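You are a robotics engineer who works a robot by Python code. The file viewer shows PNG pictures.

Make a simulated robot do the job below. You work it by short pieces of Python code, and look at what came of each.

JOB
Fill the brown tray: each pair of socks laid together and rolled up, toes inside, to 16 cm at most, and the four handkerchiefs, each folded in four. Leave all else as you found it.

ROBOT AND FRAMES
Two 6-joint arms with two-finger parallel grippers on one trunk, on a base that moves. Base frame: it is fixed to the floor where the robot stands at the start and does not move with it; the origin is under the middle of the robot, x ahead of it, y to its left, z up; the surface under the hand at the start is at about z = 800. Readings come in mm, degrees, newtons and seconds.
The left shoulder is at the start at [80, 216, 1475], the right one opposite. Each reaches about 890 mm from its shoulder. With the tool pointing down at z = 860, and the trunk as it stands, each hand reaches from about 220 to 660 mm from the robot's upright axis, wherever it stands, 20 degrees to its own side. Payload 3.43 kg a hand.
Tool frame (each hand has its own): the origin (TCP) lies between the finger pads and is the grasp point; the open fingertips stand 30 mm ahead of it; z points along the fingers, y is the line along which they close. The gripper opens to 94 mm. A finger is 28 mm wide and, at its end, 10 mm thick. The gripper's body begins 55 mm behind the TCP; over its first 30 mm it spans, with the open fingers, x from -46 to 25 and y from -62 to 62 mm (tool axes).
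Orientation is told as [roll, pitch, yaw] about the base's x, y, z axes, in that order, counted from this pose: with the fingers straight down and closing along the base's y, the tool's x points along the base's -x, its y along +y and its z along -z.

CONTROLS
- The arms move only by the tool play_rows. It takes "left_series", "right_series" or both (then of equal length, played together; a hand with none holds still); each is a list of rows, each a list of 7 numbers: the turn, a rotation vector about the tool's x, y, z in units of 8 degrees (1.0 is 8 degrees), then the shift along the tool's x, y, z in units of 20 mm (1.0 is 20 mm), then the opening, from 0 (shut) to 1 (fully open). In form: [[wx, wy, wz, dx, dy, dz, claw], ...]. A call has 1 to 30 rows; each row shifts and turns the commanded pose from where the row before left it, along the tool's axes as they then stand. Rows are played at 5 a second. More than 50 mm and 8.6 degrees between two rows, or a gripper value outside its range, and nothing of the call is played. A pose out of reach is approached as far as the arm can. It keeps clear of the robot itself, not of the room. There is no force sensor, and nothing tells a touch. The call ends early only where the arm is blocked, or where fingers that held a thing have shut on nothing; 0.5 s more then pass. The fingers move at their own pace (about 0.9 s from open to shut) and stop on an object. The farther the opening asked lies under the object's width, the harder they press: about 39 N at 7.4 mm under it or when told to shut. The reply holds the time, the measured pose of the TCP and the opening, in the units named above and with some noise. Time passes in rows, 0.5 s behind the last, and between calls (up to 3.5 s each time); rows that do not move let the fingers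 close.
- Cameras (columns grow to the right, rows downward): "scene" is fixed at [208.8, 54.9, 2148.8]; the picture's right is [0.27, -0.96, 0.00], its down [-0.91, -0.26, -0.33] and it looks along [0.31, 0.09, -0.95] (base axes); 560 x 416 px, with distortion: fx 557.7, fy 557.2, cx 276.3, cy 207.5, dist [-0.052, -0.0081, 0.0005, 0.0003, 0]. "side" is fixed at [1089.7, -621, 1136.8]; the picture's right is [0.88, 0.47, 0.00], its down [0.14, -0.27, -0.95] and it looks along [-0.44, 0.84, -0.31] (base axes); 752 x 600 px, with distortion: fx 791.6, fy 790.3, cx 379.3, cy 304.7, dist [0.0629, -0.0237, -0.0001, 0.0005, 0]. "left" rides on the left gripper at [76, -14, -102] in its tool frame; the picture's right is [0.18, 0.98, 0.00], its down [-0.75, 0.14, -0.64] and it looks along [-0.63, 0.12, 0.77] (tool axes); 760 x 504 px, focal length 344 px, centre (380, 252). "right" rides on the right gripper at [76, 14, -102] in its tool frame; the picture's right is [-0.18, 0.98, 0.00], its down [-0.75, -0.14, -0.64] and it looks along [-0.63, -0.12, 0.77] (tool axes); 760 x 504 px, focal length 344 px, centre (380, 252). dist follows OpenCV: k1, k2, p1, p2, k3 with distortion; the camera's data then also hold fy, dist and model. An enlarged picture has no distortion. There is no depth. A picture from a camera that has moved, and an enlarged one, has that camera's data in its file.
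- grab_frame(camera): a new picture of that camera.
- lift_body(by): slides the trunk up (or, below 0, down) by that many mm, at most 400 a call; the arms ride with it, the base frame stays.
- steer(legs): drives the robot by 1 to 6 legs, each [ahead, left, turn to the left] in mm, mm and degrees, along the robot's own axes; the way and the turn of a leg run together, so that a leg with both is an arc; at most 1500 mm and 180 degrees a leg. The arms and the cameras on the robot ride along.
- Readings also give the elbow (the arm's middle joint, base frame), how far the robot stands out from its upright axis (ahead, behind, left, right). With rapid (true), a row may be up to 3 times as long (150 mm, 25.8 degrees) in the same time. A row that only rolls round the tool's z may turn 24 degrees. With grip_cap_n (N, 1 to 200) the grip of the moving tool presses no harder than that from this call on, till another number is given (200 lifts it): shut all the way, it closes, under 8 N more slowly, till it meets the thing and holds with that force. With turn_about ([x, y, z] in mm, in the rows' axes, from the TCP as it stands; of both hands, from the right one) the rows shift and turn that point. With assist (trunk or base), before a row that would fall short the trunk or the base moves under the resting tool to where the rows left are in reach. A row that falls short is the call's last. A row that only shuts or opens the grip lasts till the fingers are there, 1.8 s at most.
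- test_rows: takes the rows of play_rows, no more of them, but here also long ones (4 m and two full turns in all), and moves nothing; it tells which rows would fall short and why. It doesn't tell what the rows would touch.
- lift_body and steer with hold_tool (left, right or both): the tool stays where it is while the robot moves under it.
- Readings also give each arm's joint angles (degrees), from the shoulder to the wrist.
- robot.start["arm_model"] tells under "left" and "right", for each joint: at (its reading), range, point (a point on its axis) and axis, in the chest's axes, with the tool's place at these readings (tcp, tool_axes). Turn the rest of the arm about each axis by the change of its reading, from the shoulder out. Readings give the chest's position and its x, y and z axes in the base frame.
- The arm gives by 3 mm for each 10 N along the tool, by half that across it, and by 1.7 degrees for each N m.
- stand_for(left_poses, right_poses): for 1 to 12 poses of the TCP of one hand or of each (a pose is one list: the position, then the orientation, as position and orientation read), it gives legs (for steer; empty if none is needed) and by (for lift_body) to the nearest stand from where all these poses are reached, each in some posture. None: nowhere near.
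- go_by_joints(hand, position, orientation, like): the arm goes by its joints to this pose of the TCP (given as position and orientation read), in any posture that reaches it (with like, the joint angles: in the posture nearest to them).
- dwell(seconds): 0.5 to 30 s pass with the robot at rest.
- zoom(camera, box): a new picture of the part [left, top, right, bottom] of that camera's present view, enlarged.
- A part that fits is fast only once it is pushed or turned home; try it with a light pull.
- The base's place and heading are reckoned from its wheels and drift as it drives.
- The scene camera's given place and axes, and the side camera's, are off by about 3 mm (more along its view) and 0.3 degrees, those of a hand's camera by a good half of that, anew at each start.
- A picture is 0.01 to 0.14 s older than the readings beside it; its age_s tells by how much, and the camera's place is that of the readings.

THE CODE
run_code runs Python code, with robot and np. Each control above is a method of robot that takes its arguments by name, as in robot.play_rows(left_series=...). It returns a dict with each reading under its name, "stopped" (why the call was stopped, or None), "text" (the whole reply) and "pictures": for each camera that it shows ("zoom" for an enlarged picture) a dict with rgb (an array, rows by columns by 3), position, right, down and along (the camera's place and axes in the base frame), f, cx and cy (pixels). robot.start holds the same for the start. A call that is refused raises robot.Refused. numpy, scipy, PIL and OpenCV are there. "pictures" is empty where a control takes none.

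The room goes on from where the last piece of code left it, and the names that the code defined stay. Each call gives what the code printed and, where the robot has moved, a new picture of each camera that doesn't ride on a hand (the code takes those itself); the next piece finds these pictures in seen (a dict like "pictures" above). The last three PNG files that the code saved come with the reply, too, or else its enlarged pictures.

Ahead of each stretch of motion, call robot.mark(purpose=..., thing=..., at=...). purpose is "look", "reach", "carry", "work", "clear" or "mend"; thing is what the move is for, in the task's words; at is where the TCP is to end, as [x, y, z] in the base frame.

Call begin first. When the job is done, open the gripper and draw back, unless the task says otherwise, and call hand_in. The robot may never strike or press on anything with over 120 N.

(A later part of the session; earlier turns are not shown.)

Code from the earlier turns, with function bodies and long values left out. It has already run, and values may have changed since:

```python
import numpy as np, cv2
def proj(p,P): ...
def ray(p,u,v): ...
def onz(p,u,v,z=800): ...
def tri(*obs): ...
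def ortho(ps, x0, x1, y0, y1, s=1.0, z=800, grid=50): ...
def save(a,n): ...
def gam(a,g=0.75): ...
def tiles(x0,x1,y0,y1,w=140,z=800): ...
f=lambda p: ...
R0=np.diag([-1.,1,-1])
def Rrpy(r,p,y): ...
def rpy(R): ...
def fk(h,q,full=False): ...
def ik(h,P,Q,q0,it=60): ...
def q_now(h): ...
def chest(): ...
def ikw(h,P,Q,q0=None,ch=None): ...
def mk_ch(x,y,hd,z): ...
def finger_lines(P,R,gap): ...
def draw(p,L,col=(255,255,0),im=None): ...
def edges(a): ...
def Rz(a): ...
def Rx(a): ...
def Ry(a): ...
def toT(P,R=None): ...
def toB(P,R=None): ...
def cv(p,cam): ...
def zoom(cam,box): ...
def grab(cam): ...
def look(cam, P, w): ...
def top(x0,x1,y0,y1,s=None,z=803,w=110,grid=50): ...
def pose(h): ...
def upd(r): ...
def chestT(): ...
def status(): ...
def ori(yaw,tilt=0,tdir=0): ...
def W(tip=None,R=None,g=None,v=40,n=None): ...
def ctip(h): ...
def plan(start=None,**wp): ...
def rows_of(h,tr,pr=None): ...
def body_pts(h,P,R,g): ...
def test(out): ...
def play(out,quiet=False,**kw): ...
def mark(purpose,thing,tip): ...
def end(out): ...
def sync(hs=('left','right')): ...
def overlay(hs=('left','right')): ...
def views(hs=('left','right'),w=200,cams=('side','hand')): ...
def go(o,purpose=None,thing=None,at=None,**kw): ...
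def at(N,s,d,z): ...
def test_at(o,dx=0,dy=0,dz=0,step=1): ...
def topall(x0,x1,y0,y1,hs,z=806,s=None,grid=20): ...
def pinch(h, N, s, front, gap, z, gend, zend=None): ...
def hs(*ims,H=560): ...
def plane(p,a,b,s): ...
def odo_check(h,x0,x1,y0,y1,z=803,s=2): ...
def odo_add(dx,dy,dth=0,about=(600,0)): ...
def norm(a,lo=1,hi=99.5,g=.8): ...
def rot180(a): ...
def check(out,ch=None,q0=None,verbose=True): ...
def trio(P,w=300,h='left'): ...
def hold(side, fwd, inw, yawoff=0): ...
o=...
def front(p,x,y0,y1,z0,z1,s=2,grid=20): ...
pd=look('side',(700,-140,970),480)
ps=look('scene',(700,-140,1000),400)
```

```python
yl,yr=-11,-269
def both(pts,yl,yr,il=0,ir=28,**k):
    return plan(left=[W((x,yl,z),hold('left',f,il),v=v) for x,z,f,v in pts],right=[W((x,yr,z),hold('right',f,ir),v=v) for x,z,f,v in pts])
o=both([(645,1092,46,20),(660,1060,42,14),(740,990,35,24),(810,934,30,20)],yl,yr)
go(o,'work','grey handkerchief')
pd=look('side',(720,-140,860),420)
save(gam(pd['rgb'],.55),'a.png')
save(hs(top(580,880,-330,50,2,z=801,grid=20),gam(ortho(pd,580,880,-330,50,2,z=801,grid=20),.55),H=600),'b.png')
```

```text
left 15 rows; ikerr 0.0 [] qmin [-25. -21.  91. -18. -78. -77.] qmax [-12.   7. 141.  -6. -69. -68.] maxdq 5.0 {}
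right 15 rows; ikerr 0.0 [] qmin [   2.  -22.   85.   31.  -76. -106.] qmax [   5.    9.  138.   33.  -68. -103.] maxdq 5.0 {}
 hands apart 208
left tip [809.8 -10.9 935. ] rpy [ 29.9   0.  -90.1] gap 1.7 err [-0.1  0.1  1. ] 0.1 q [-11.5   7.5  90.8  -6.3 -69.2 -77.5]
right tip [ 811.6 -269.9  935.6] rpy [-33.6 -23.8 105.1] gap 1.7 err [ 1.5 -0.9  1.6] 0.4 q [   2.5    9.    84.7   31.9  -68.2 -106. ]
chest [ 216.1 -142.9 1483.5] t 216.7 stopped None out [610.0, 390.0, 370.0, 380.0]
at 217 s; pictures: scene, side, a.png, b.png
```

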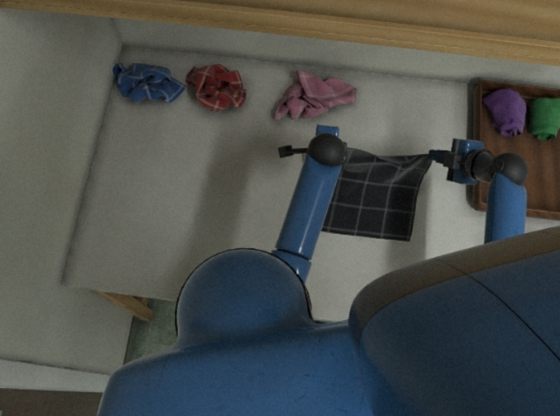

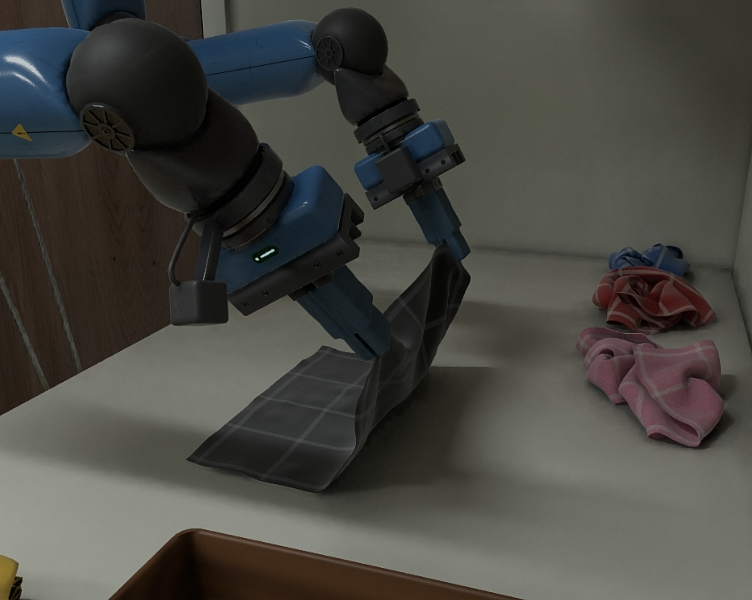

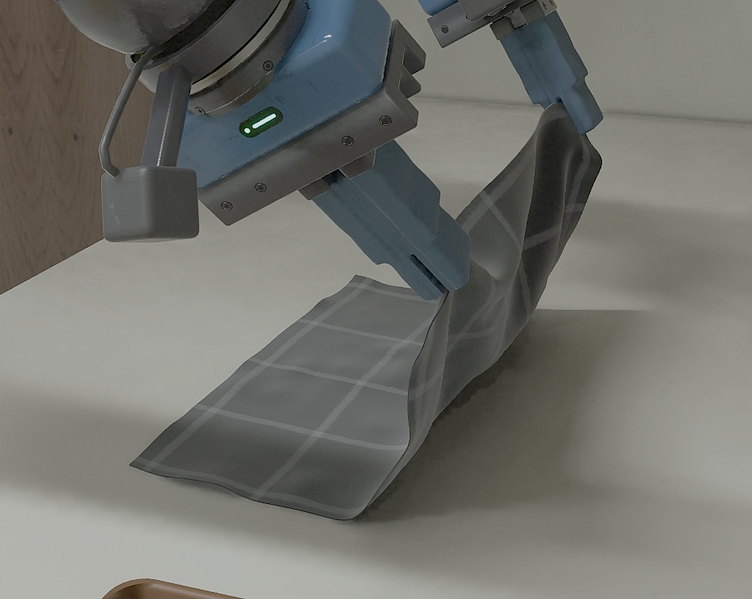

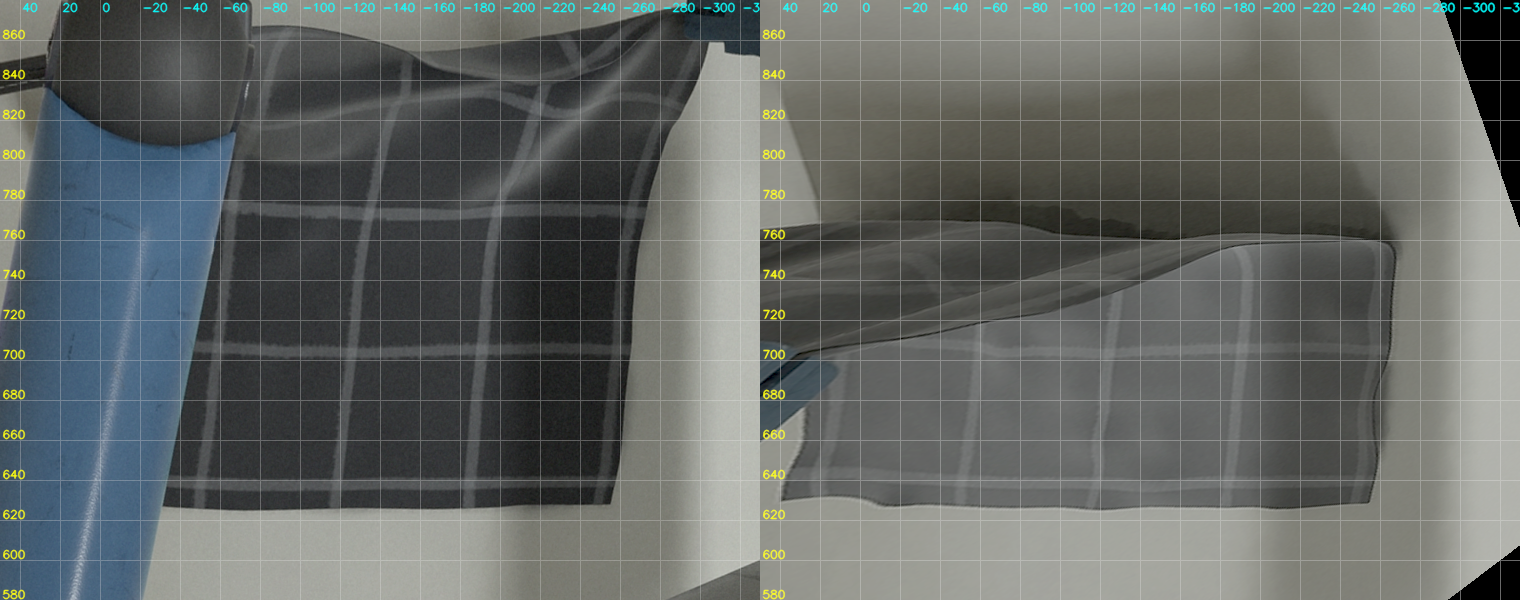

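```python
pts=[(770,925,34,22,.25),(712,902,40,22,.55),(668,852,45,20,.85),(652,820,48,14,1)]
o=plan(left=[W((x+3*k,-11+30*k,z),hold('left',f,0),v=v) for x,z,f,v,k in pts],right=[W((x-4*k,-269+28*k,z),hold('right',f,28-10*k),v=v) for x,z,f,v,k in pts])
go(o,'work','grey handkerchief')
pd=look('side',(700,-120,830),380)
save(hs(gam(pd['rgb'],.55),top(580,880,-330,80,2,z=803,grid=20),H=600),'a.png')
save(hs(gam(grab('left')['rgb'],.6),gam(grab('right')['rgb'],.6),H=504),'b.png')
```

```text
left 11 rows; ikerr 0.0 [] qmin [-16. -20.  88. -30. -66. -77.] qmax [-12.   3. 102.  -7. -24. -51.] maxdq 5.0 {'table': 30, 'fing': 12}
right 11 rows; ikerr 0.0 [] qmin [ -14.  -19.   86.   25.  -66. -106.] qmax [   1.    4.   99.   31.  -18. -105.] maxdq 6.0 {'table': 22, 'fing': 10}
 hands apart 197
left tip [653.4  18.5 820.8] rpy [ 47.7  -0.2 -89.9] gap 1.7 err [-1.5 -0.5  0.9] 0.4 q [-16.  -20.4  88.7 -29.8 -24.7 -51.1]
right tip [ 649.8 -241.7  820.4] rpy [-49.6 -11.9 103.5] gap 1.7 err [ 1.7 -0.7  0.3] 0.2 q [ -13.8  -19.1   85.8   25.6  -18.2 -105.3]
chest [ 216.5 -142.8 1483.5] t 219.6 stopped None out [440.0, 390.0, 370.0, 380.0]
at 220 s; pictures: scene, side, a.png, b.png
```

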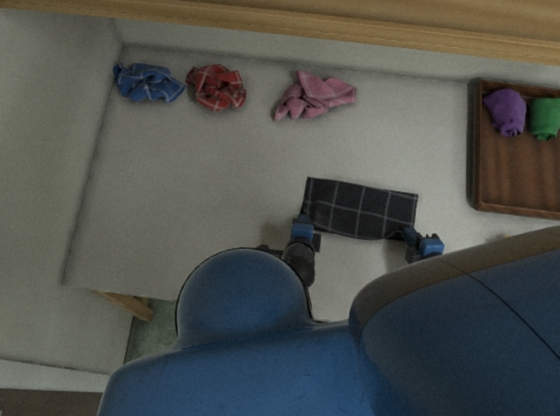

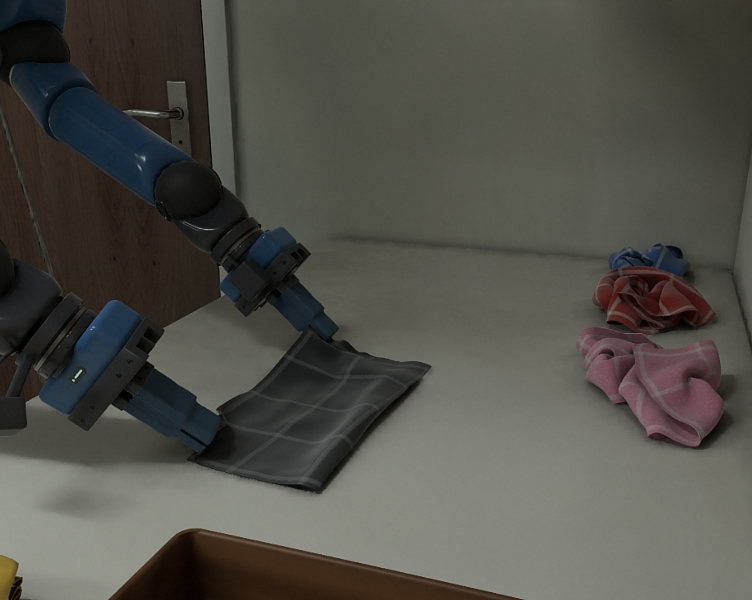

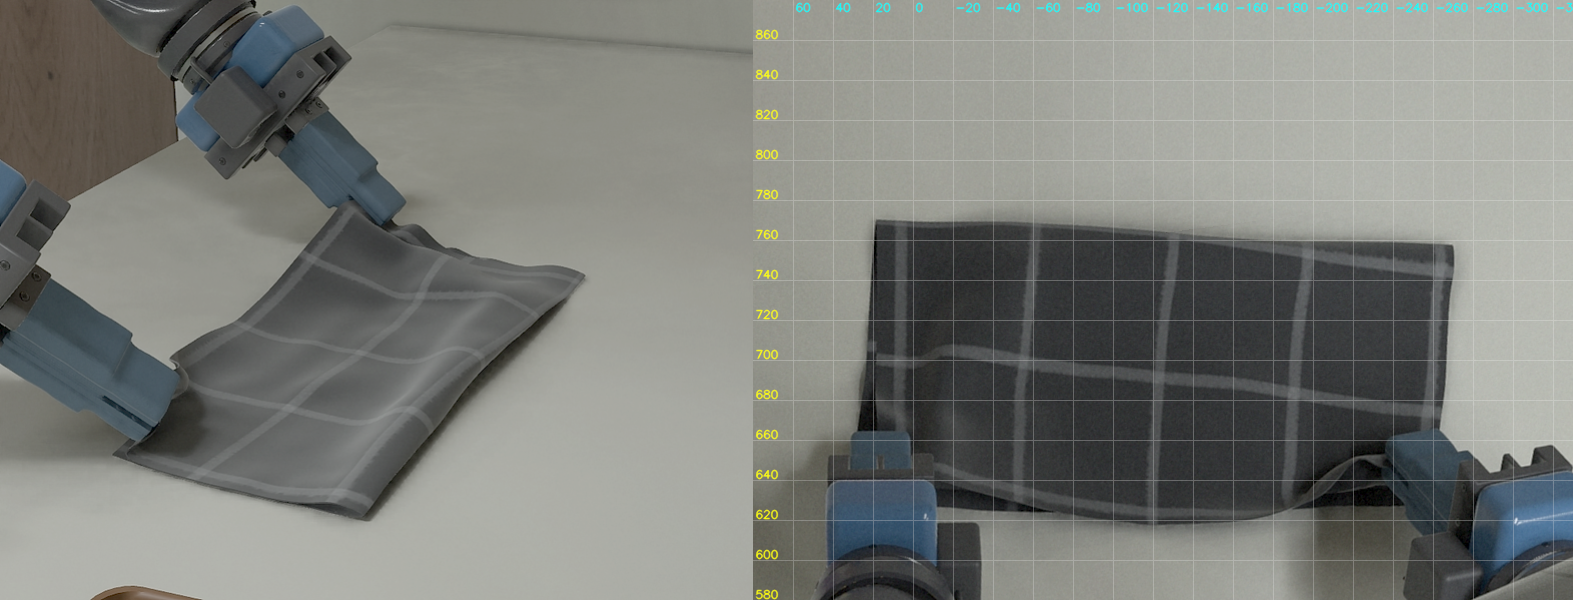

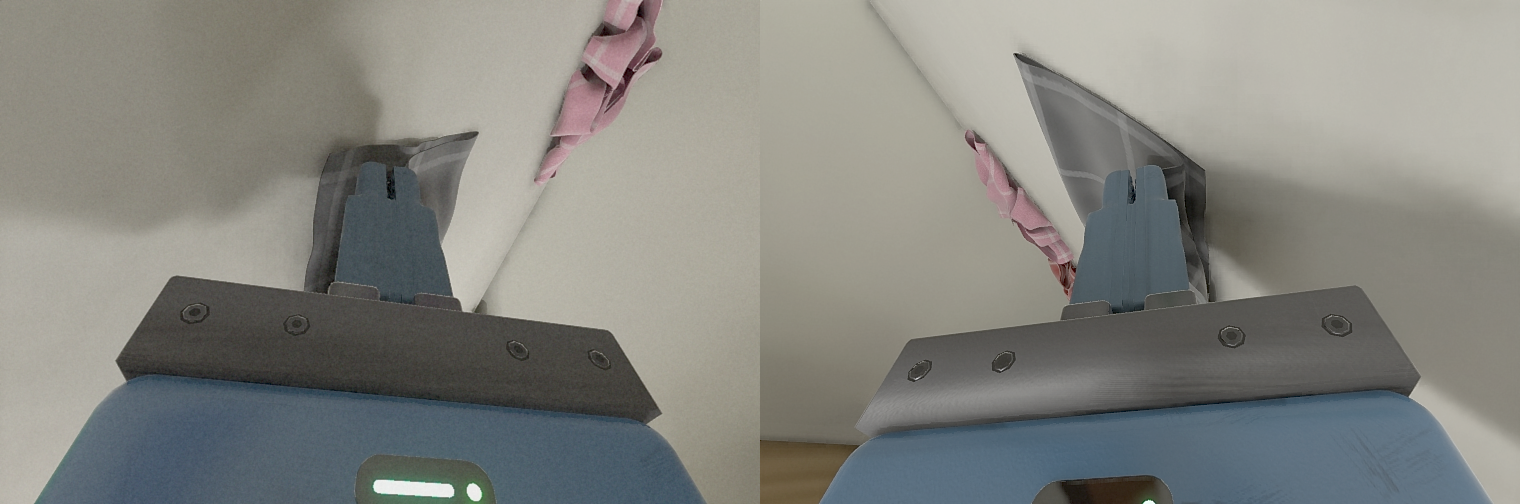

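```python
o=plan(left=[W((720,10,880),hold('left',42,0),v=24),W((785,2,908),hold('left',36,0),v=22),W((722,10,892),hold('left',42,0),v=20),W((672,17,850),hold('left',46,0),v=18),W((652,19,816),hold('left',48,0),v=14)],
 right=[W((730,-248,872),hold('right',42,20),v=24),W((792,-256,895),hold('right',36,22),v=22),W((735,-249,880),hold('right',42,20),v=20),W((688,-243,845),hold('right',46,18),v=18),W((668,-240,815),hold('right',48,16),v=14)])
go(o,'mend','grey handkerchief')
pd=look('side',(700,-120,830),380)
save(hs(gam(pd['rgb'],.55),top(580,880,-330,80,2,z=803,grid=20),H=600),'a.png')
```

```text
left 18 rows; ikerr 0.0 [] qmin [-16. -20.  87. -32. -57. -76.] qmax [-11.  -0.  99.  -8. -24. -49.] maxdq 5.0 {'table': 26, 'fing': 8}
right 18 rows; ikerr 0.0 [] qmin [ -15.  -17.   83.   16.  -53. -105.] qmax [ -3.   2.  92.  26. -18. -95.] maxdq 6.0 {'table': 18, 'fing': 5, 'tray': 82}
 hands apart 192
left tip [650.9  18.3 817.2] rpy [ 47.7  -0.4 -90.1] gap 1.7 err [-1.  -0.5  1.3] 0.5 q [-16.  -20.6  88.1 -30.1 -23.9 -50.7]
right tip [ 670.8 -241.   815.4] rpy [-49.5 -10.6 102. ] gap 1.7 err [ 2.6 -1.   0.3] 0.4 q [-14.9 -15.9  82.7  16.9 -17.3 -96.5]
chest [ 216.6 -142.9 1483.5] t 223.7 stopped None out [470.0, 390.0, 370.0, 380.0]
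at 224 s; pictures: scene, side, a.png
```

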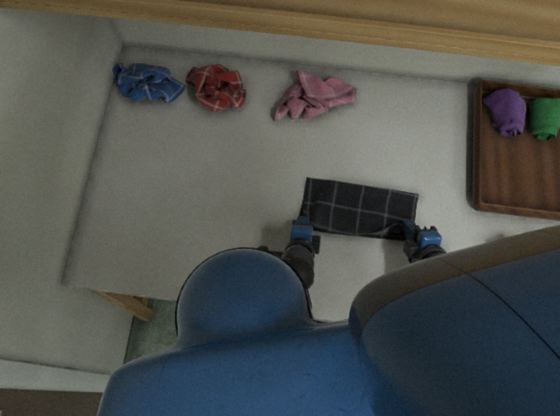

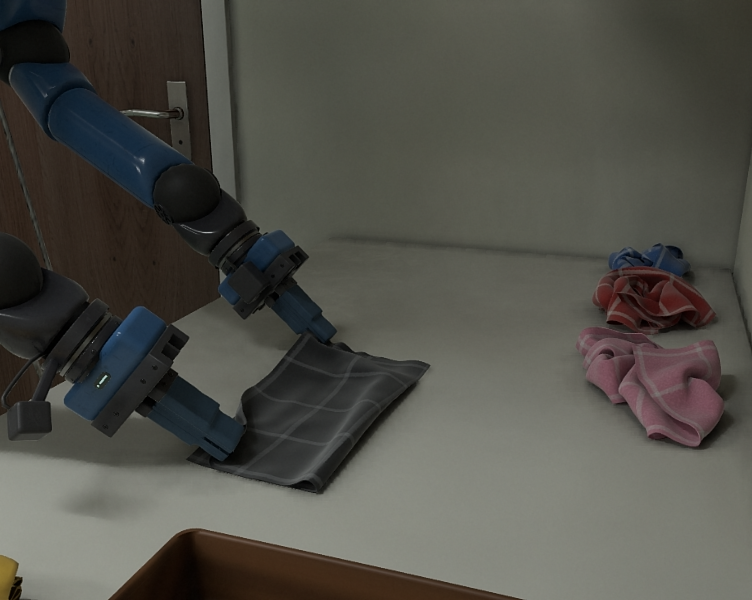

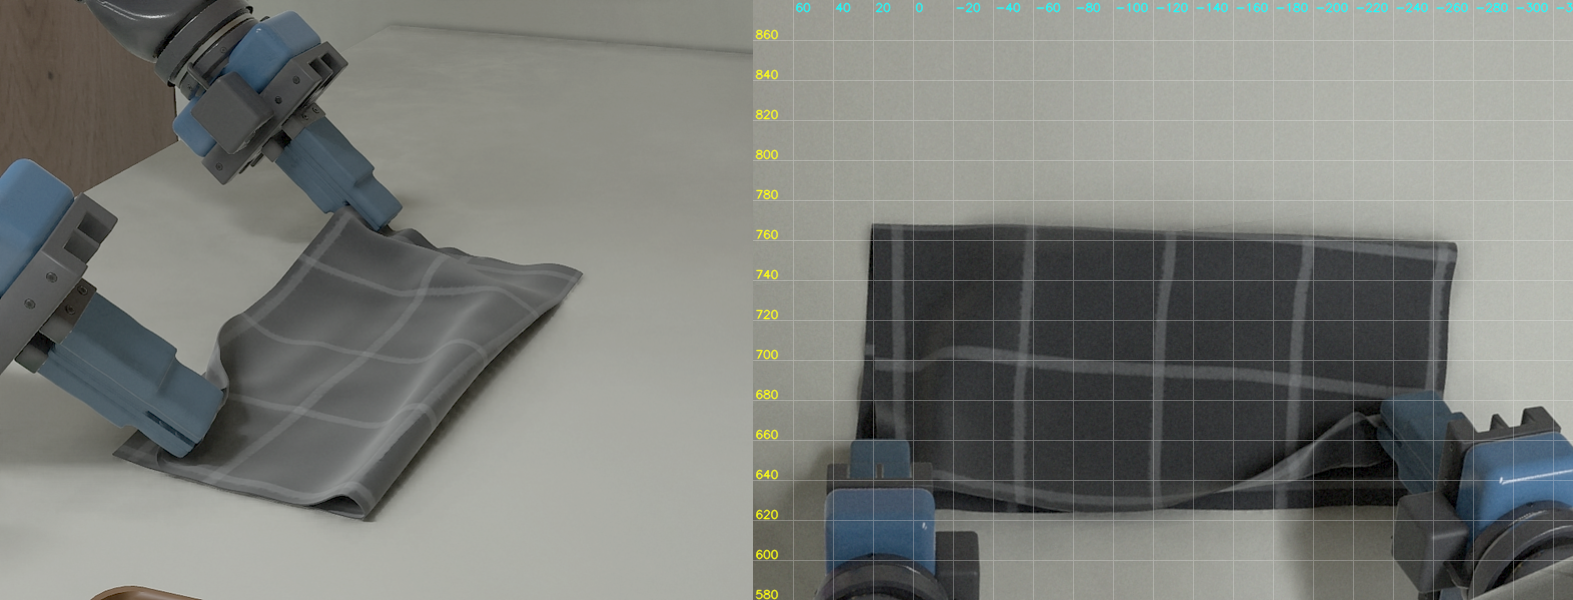

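```python
o=plan(left=[W((647,20,812),v=14),W(g=14,n=2),W((615,24,845),hold('left',42,0),g=20,v=18),W((610,40,900),hold('left',30,0),g=30,v=25)],
 right=[W((634,-243,812),hold('right',48,14),v=14),W(g=14,n=2),W((602,-252,845),hold('right',42,14),g=20,v=18),W((610,-260,900),hold('right',28,10,-15),g=40,v=25)])
go(o,'clear','grey handkerchief')
pd=look('side',(700,-120,830),380)
save(hs(gam(pd['rgb'],.55),top(580,880,-330,80,2,z=803,grid=20),H=600),'a.png')
save(hs(gam(ortho(grab('left'),580,800,-330,80,2,z=803,grid=20),.6),gam(ortho(grab('right'),580,800,-330,80,2,z=803,grid=20),.6),H=440),'b.png')
```

```text
left 10 rows; ikerr 0.0 [] qmin [-17. -27.  87. -33. -61. -79.] qmax [ -9. -20. 115.  -5. -23. -47.] maxdq 10.0 {'table': 22, 'fing': 0}
right 10 rows; ikerr 0.0 [] qmin [-24. -27.  85. -10. -63. -88.] qmax [-17. -19. 113.   9. -16. -52.] maxdq 13.0 {'table': 17, 'fing': -1}
 hands apart 193
left tip [609.3  39.6 901.4] rpy [ 29.9  -0.3 -90.2] gap 30.4 err [-0.7 -0.2  1.4] 0.4 q [ -8.8 -25.3 115.7  -4.8 -60.8 -79.7]
right tip [ 611.2 -261.3  900.6] rpy [-28.8  -8.6  79.7] gap 39.6 err [ 1.  -1.2  0.5] 0.5 q [-24.1 -21.9 113.3 -10.4 -63.3 -51.4]
chest [ 216.7 -142.6 1483.4] t 226.5 stopped None out [420.0, 390.0, 370.0, 380.0]
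at 226 s; pictures: scene, side, a.png, b.png
```

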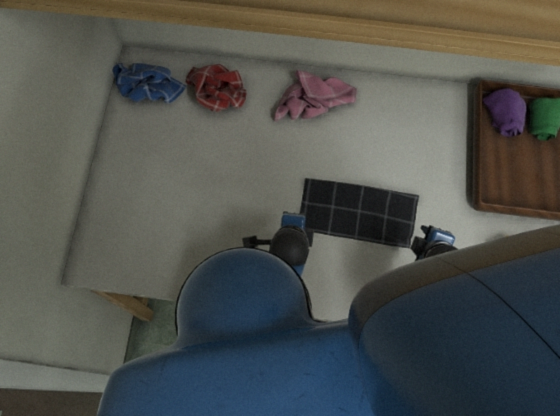

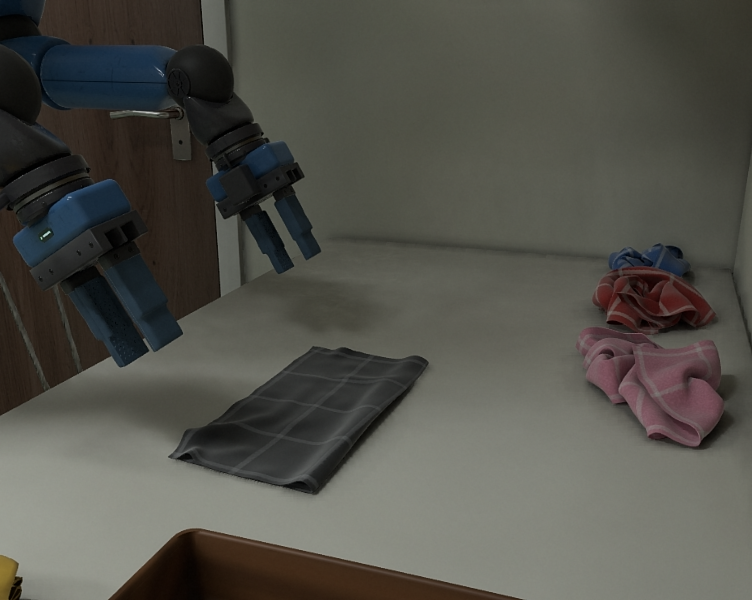

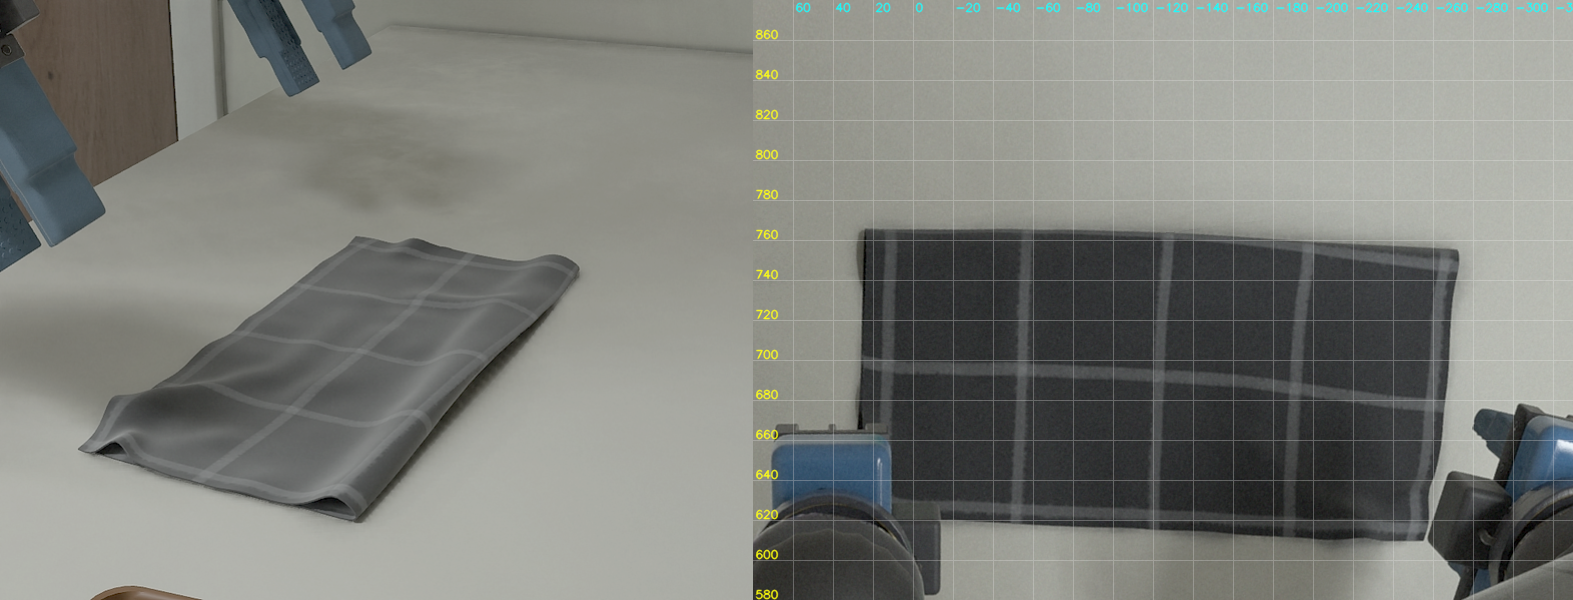

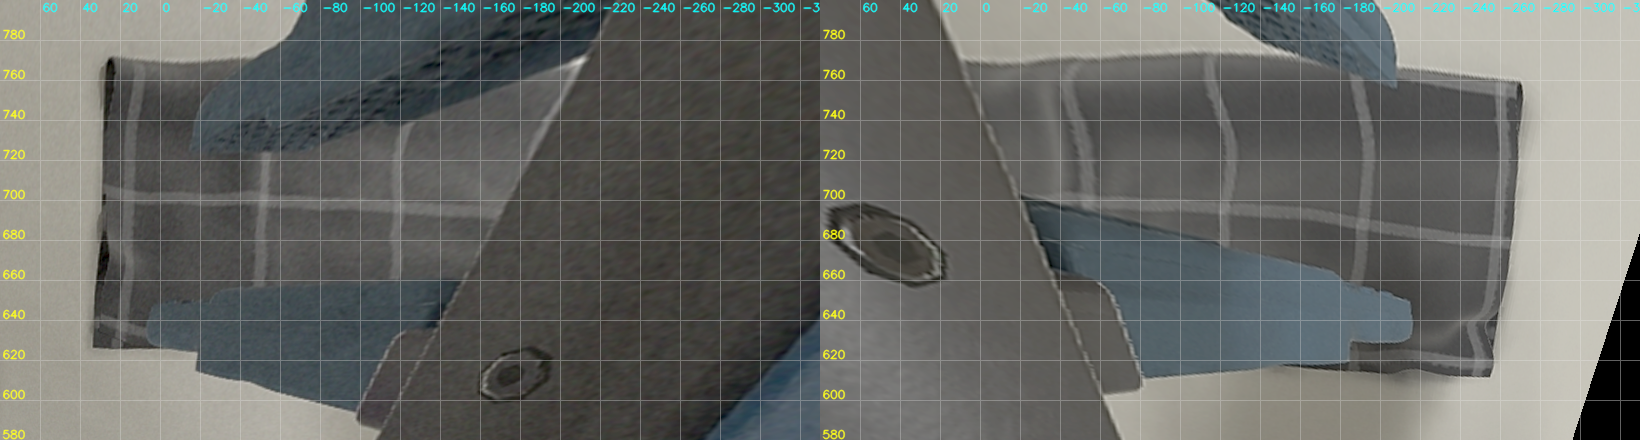

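```python
odo_add(-3,-2)
mark('reach','grey handkerchief',(689,-122,800))
r=robot.lift_body(by=-100,hold_tool='both');upd(r);sync()
o=plan(right=[W((680,-135,865),ori(8,8,0),38),W((689,-122,828),ori(-3),36,v=20),W((689,-122,800),v=14)],
 left=[W((700,110,910),ori(-30,30,0),50),W((730,120,915),ori(-15,32,0)),W((750,120,915),ori(0,32,0))])
go(o)
save(views(['right'],w=250),'a.png')
o=plan(right=[W(g=0,n=1)]);go(o)
save(views(['right'],w=300),'b.png')
```

```text
right 13 rows; ikerr 0.0 [] qmin [ -34.  -16.   76.  -13. -101.  -44.] qmax [-28.  18. 127.  -0. -86.  34.] maxdq 10.0 {'table': 85, 'fing': 0}
left 13 rows; ikerr 0.0 [] qmin [ -6. -23. 115.  -3. -83. -78.] qmax [  9.  -1. 132.   5. -79.  -8.] maxdq 8.0 {'fing': 87}
 hands apart 104
left tip [749.7 120.9 913.9] rpy [  0.1 -32.    0.1] gap 50.5 err [-0.3  0.8 -1.1] 0.2 q [  9.   -1.5 114.6   4.4 -81.4  -7.9]
right tip [ 689.3 -121.3  801.4] rpy [ 0.2  0.2 -3.1] gap 35.6 err [0.4 0.6 1.4] 0.3 q [-31.3  17.6  76.3   0.2 -94.   34.1]
chest [ 213.2 -144.8 1385.7] t 231.9 stopped None out [550.0, 390.0, 370.0, 380.0]
right 1 rows; ikerr 0.0 [] qmin [-31.  18.  76.   0. -94.  34.] qmax [-31.  18.  76.   0. -94.  34.] maxdq 0.0 {'table': 85, 'fing': 0}
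left tip [749.8 120.8 913.8] rpy [  0.1 -32.    0.1] gap 50.5 err [-0.2  0.8 -1.2] 0.2 q [  9.   -1.5 114.6   4.5 -81.4  -7.9]
right tip [ 689.4 -121.2  801.3] rpy [ 0.1 -0.1 -3.2] gap 1.7 err [0.3 0.8 1.3] 0.2 q [-31.5  17.5  76.5   0.1 -93.9  34.3]
chest [ 213.4 -144.7 1385.7] t 234.1 stopped None out [550.0, 390.0, 370.0, 380.0]
at 234 s; pictures: scene, side, a.png, b.png
```

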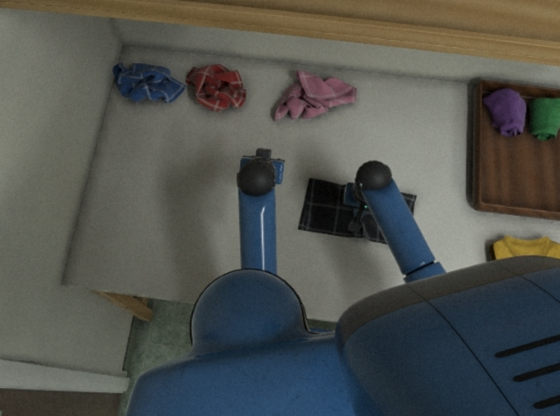

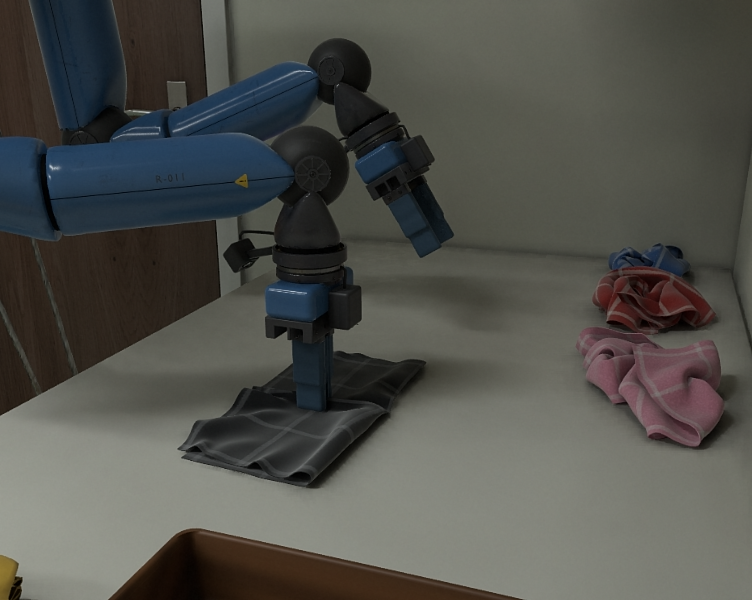

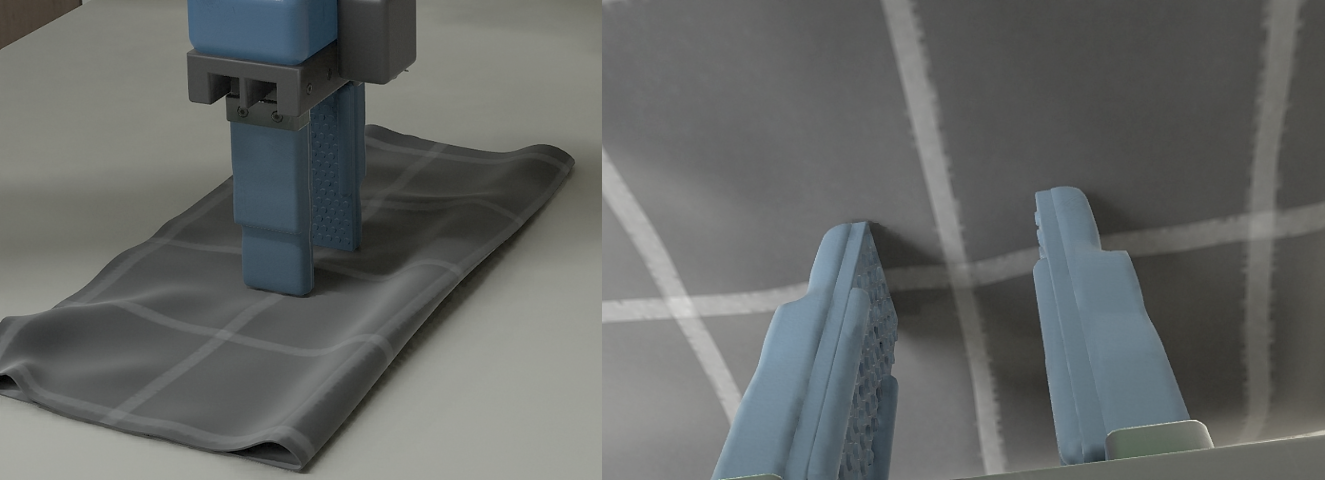

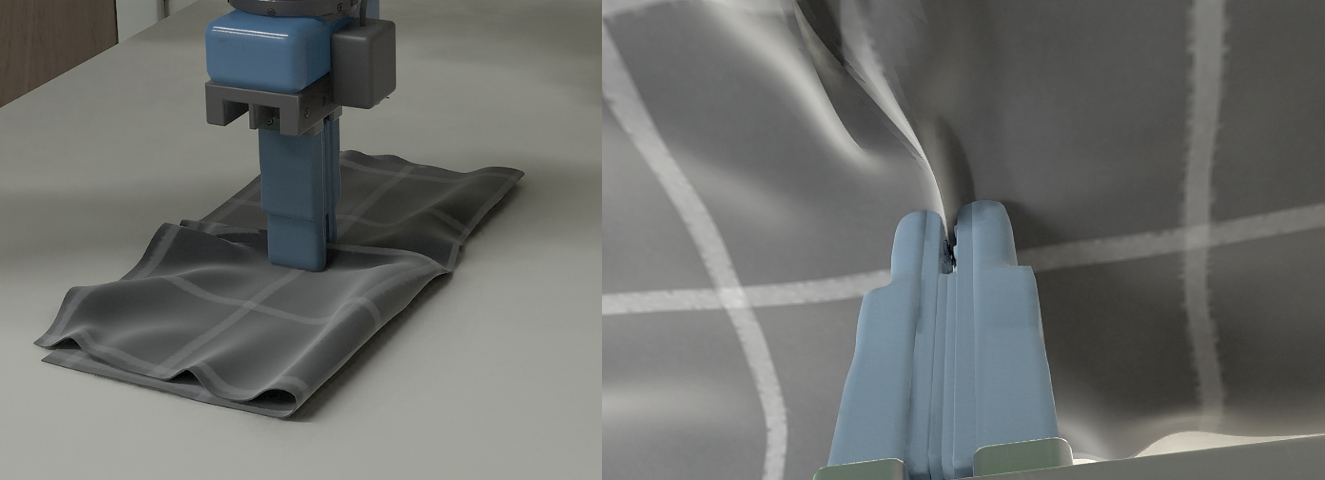

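```python
o=plan(right=[W((689,-122,836),v=14)]);go(o,'work','grey handkerchief')
save(hs(gam(look('side',(680,-130,815),260)['rgb'],.5),gam(grab('right')['rgb'],.6)),'a.png')
save(top(580,800,-300,60,3,z=810,grid=20),'b.png')
```

```text
right 3 rows; ikerr 0.0 [] qmin [ -31.   17.   78.    0. -100.   34.] qmax [-31.  18.  83.   0. -96.  34.] maxdq 2.0 {'table': 97, 'fing': 12}
left tip [750.  120.8 913.8] rpy [  0.1 -32.    0.1] gap 50.5 err [-0.   0.7 -1.2] 0.2 q [  9.   -1.5 114.6   4.5 -81.4  -7.9]
right tip [ 689.  -122.3  835.6] rpy [ 0.   0.  -3.2] gap 1.7 err [-0.  -0.3 -0.4] 0.2 q [ -31.4   17.5   82.7    0.  -100.2   34.2]
chest [ 213.7 -144.8 1385.7] t 235.2 stopped None out [550.0, 390.0, 370.0, 380.0]
at 235 s; pictures: scene, side, a.png, b.png
```

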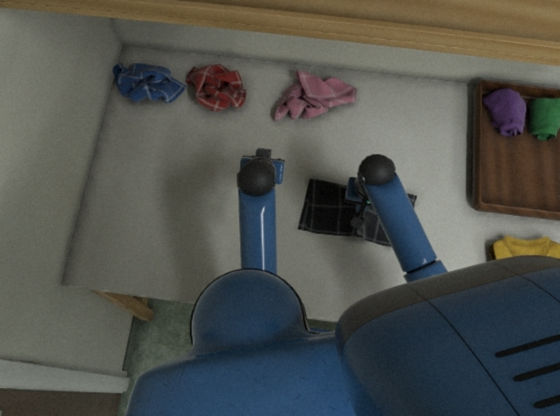

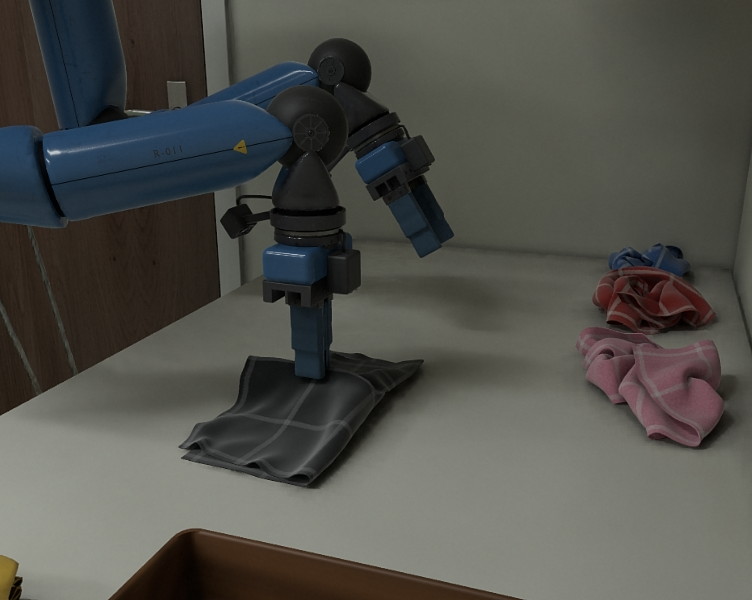

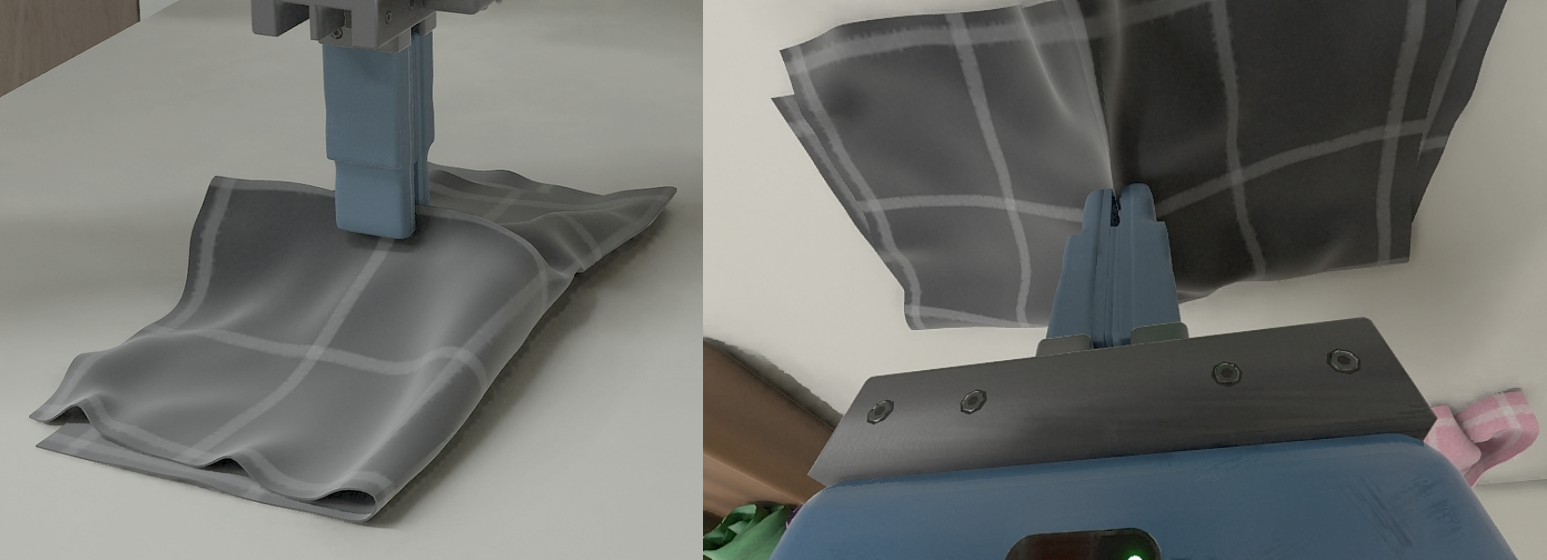

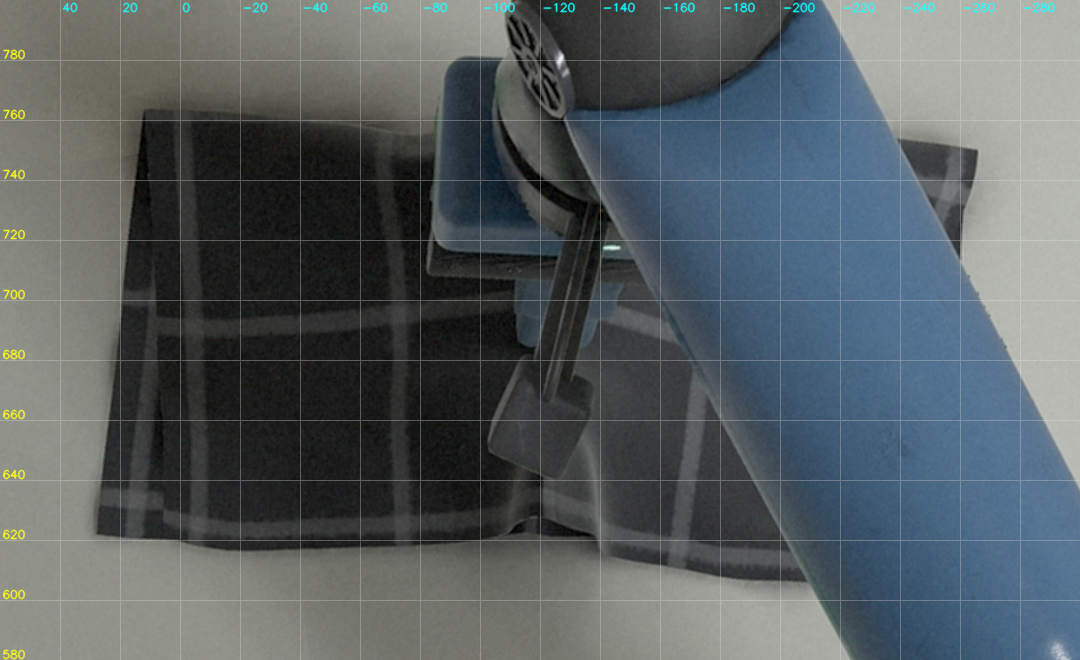

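```python
o=plan(right=[W((689,-122,800.3),v=14),W(n=1),W(g=42,n=4),W(n=1),W((688,-135,845),v=18),W((684,-250,850),ori(-5,3,90),g=44,v=30)]);go(o,'mend','grey handkerchief')
save(hs(gam(look('side',(680,-150,805),300)['rgb'],.5),gam(grab('right')['rgb'],.6)),'a.png')
save(topall(580,800,-300,60,['right'],z=803),'b.png')
```

```text
right 15 rows; ikerr 0.0 [] qmin [ -31.    8.   76.   -0. -105.   20.] qmax [-15.  17.  98.   3. -94.  34.] maxdq 6.0 {'table': 85, 'fing': 0}
left tip [749.9 120.5 913.9] rpy [  0.1 -32.   -0. ] gap 50.5 err [-0.1  0.4 -1.1] 0.1 q [  9.   -1.5 114.6   4.5 -81.4  -7.9]
right tip [ 683.9 -250.2  849.2] rpy [ 3.2  0.5 -4.9] gap 45.2 err [ 0.  -0.3 -0.8] 0.3 q [ -14.4    8.4   97.5    3.3 -105.3   19.8]
chest [ 213.5 -145.3 1385.7] t 239.4 stopped None out [550.0, 390.0, 370.0, 380.0]
at 239 s; pictures: scene, side, a.png, b.png
```

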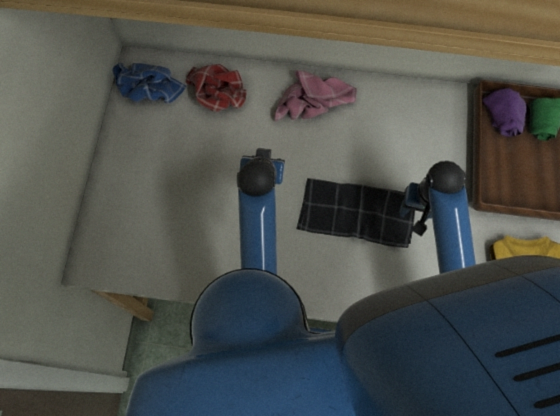

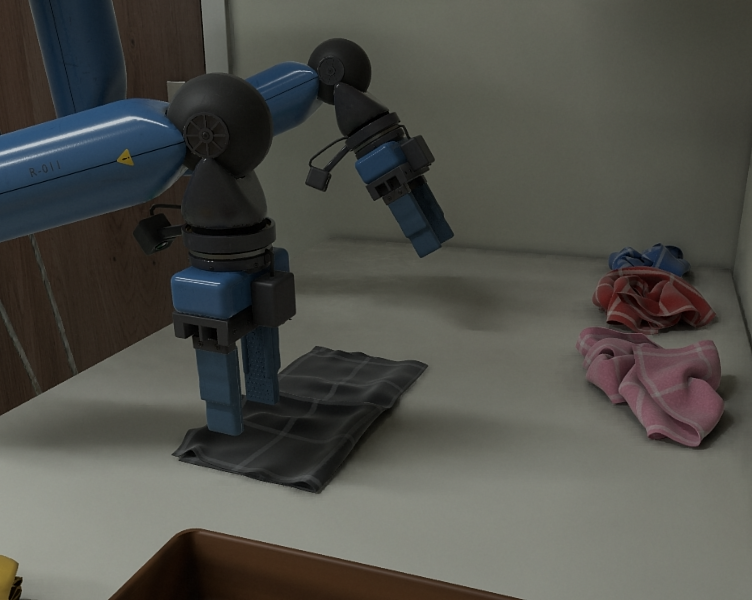

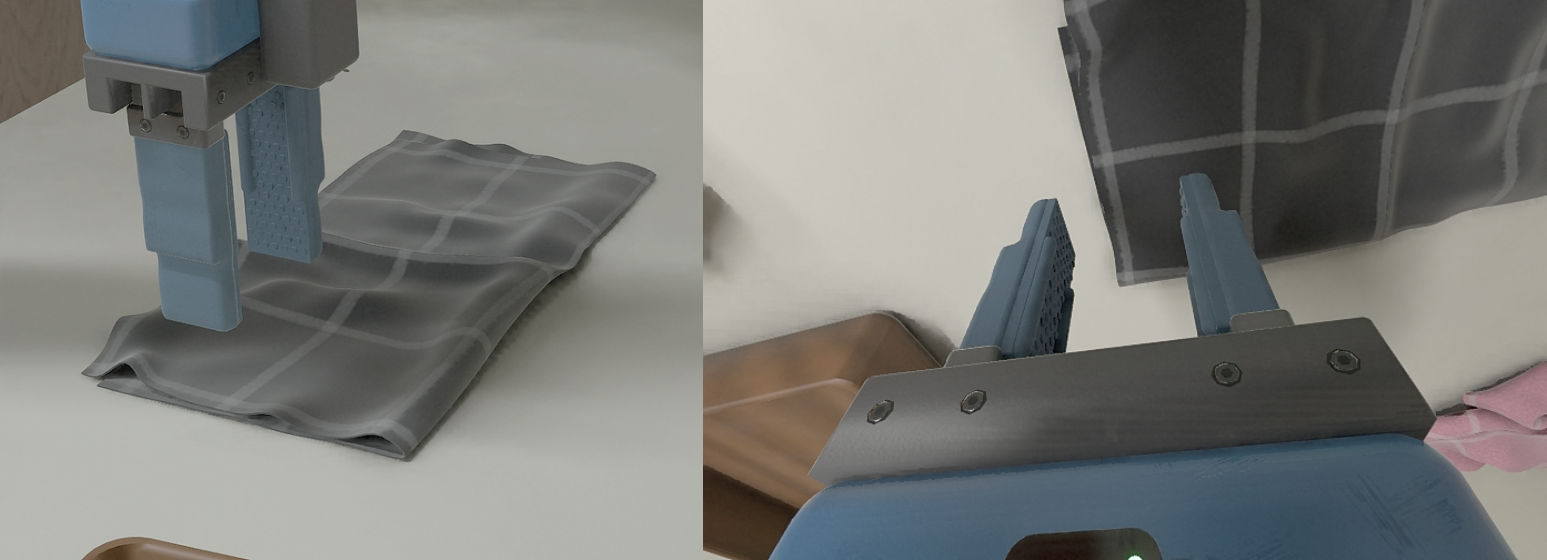

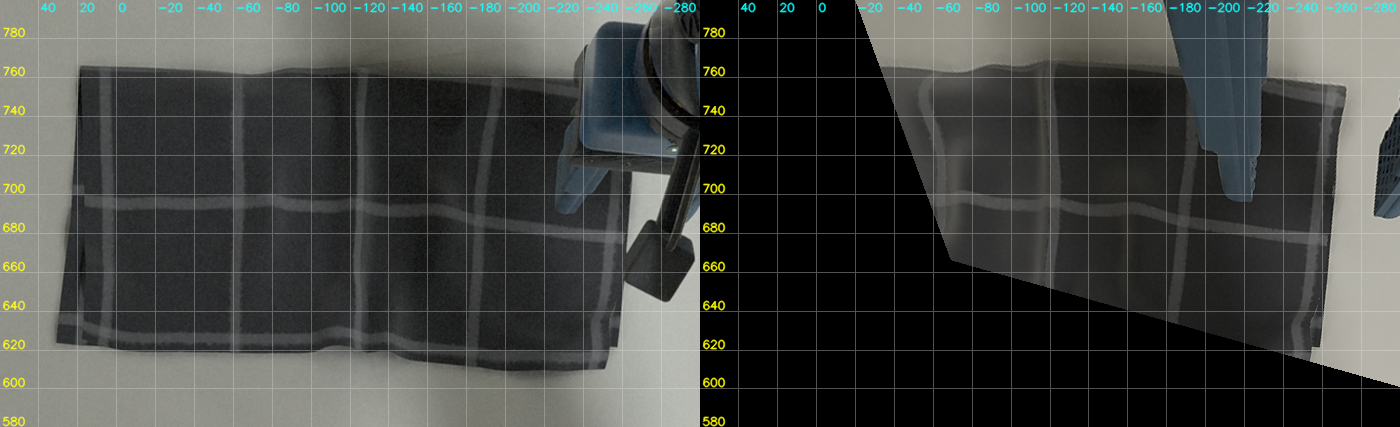

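```python
E=np.array([686,-264,0.]);a1=84;s1=np.array([np.cos(np.radians(a1)),np.sin(np.radians(a1)),0])
o=plan(right=[W(at(E,s1,12,822),ori(-6,2.2,a1),38,v=20),W(at(E,s1,12,798.8),v=12),W(n=1),W(at(E,s1,25,798.8),ori(-6,3.5,a1),g=12,n=3),W(at(E,s1,29,799),g=0,n=1.5)]);go(o,'reach','grey handkerchief')
save(hs(gam(look('side',(686,-240,810),200)['rgb'],.5),gam(zoom('right',[190,0,570,252])['rgb'],.6)),'a.png')
```

```text
right 9 rows; ikerr 0.0 [] qmin [ -16.    8.   88.    2. -102.   20.] qmax [-15.   9.  94.   3. -95.  22.] maxdq 3.0 {'table': 79, 'fing': -2, 'tray': 92}
left tip [749.6 120.9 913.9] rpy [  0.1 -32.    0.1] gap 50.5 err [-0.4  0.8 -1.1] 0.2 q [  9.   -1.5 114.6   4.4 -81.4  -7.9]
right tip [ 689.6 -235.4  801. ] rpy [ 3.5  0.1 -6.1] gap 6.9 err [ 0.6 -0.2  2. ] 0.1 q [-16.1   8.9  88.1   3.3 -95.8  22.2]
chest [ 213.  -144.8 1385.7] t 241.5 stopped None out [550.0, 390.0, 370.0, 380.0]
at 242 s; pictures: scene, side, a.png
```

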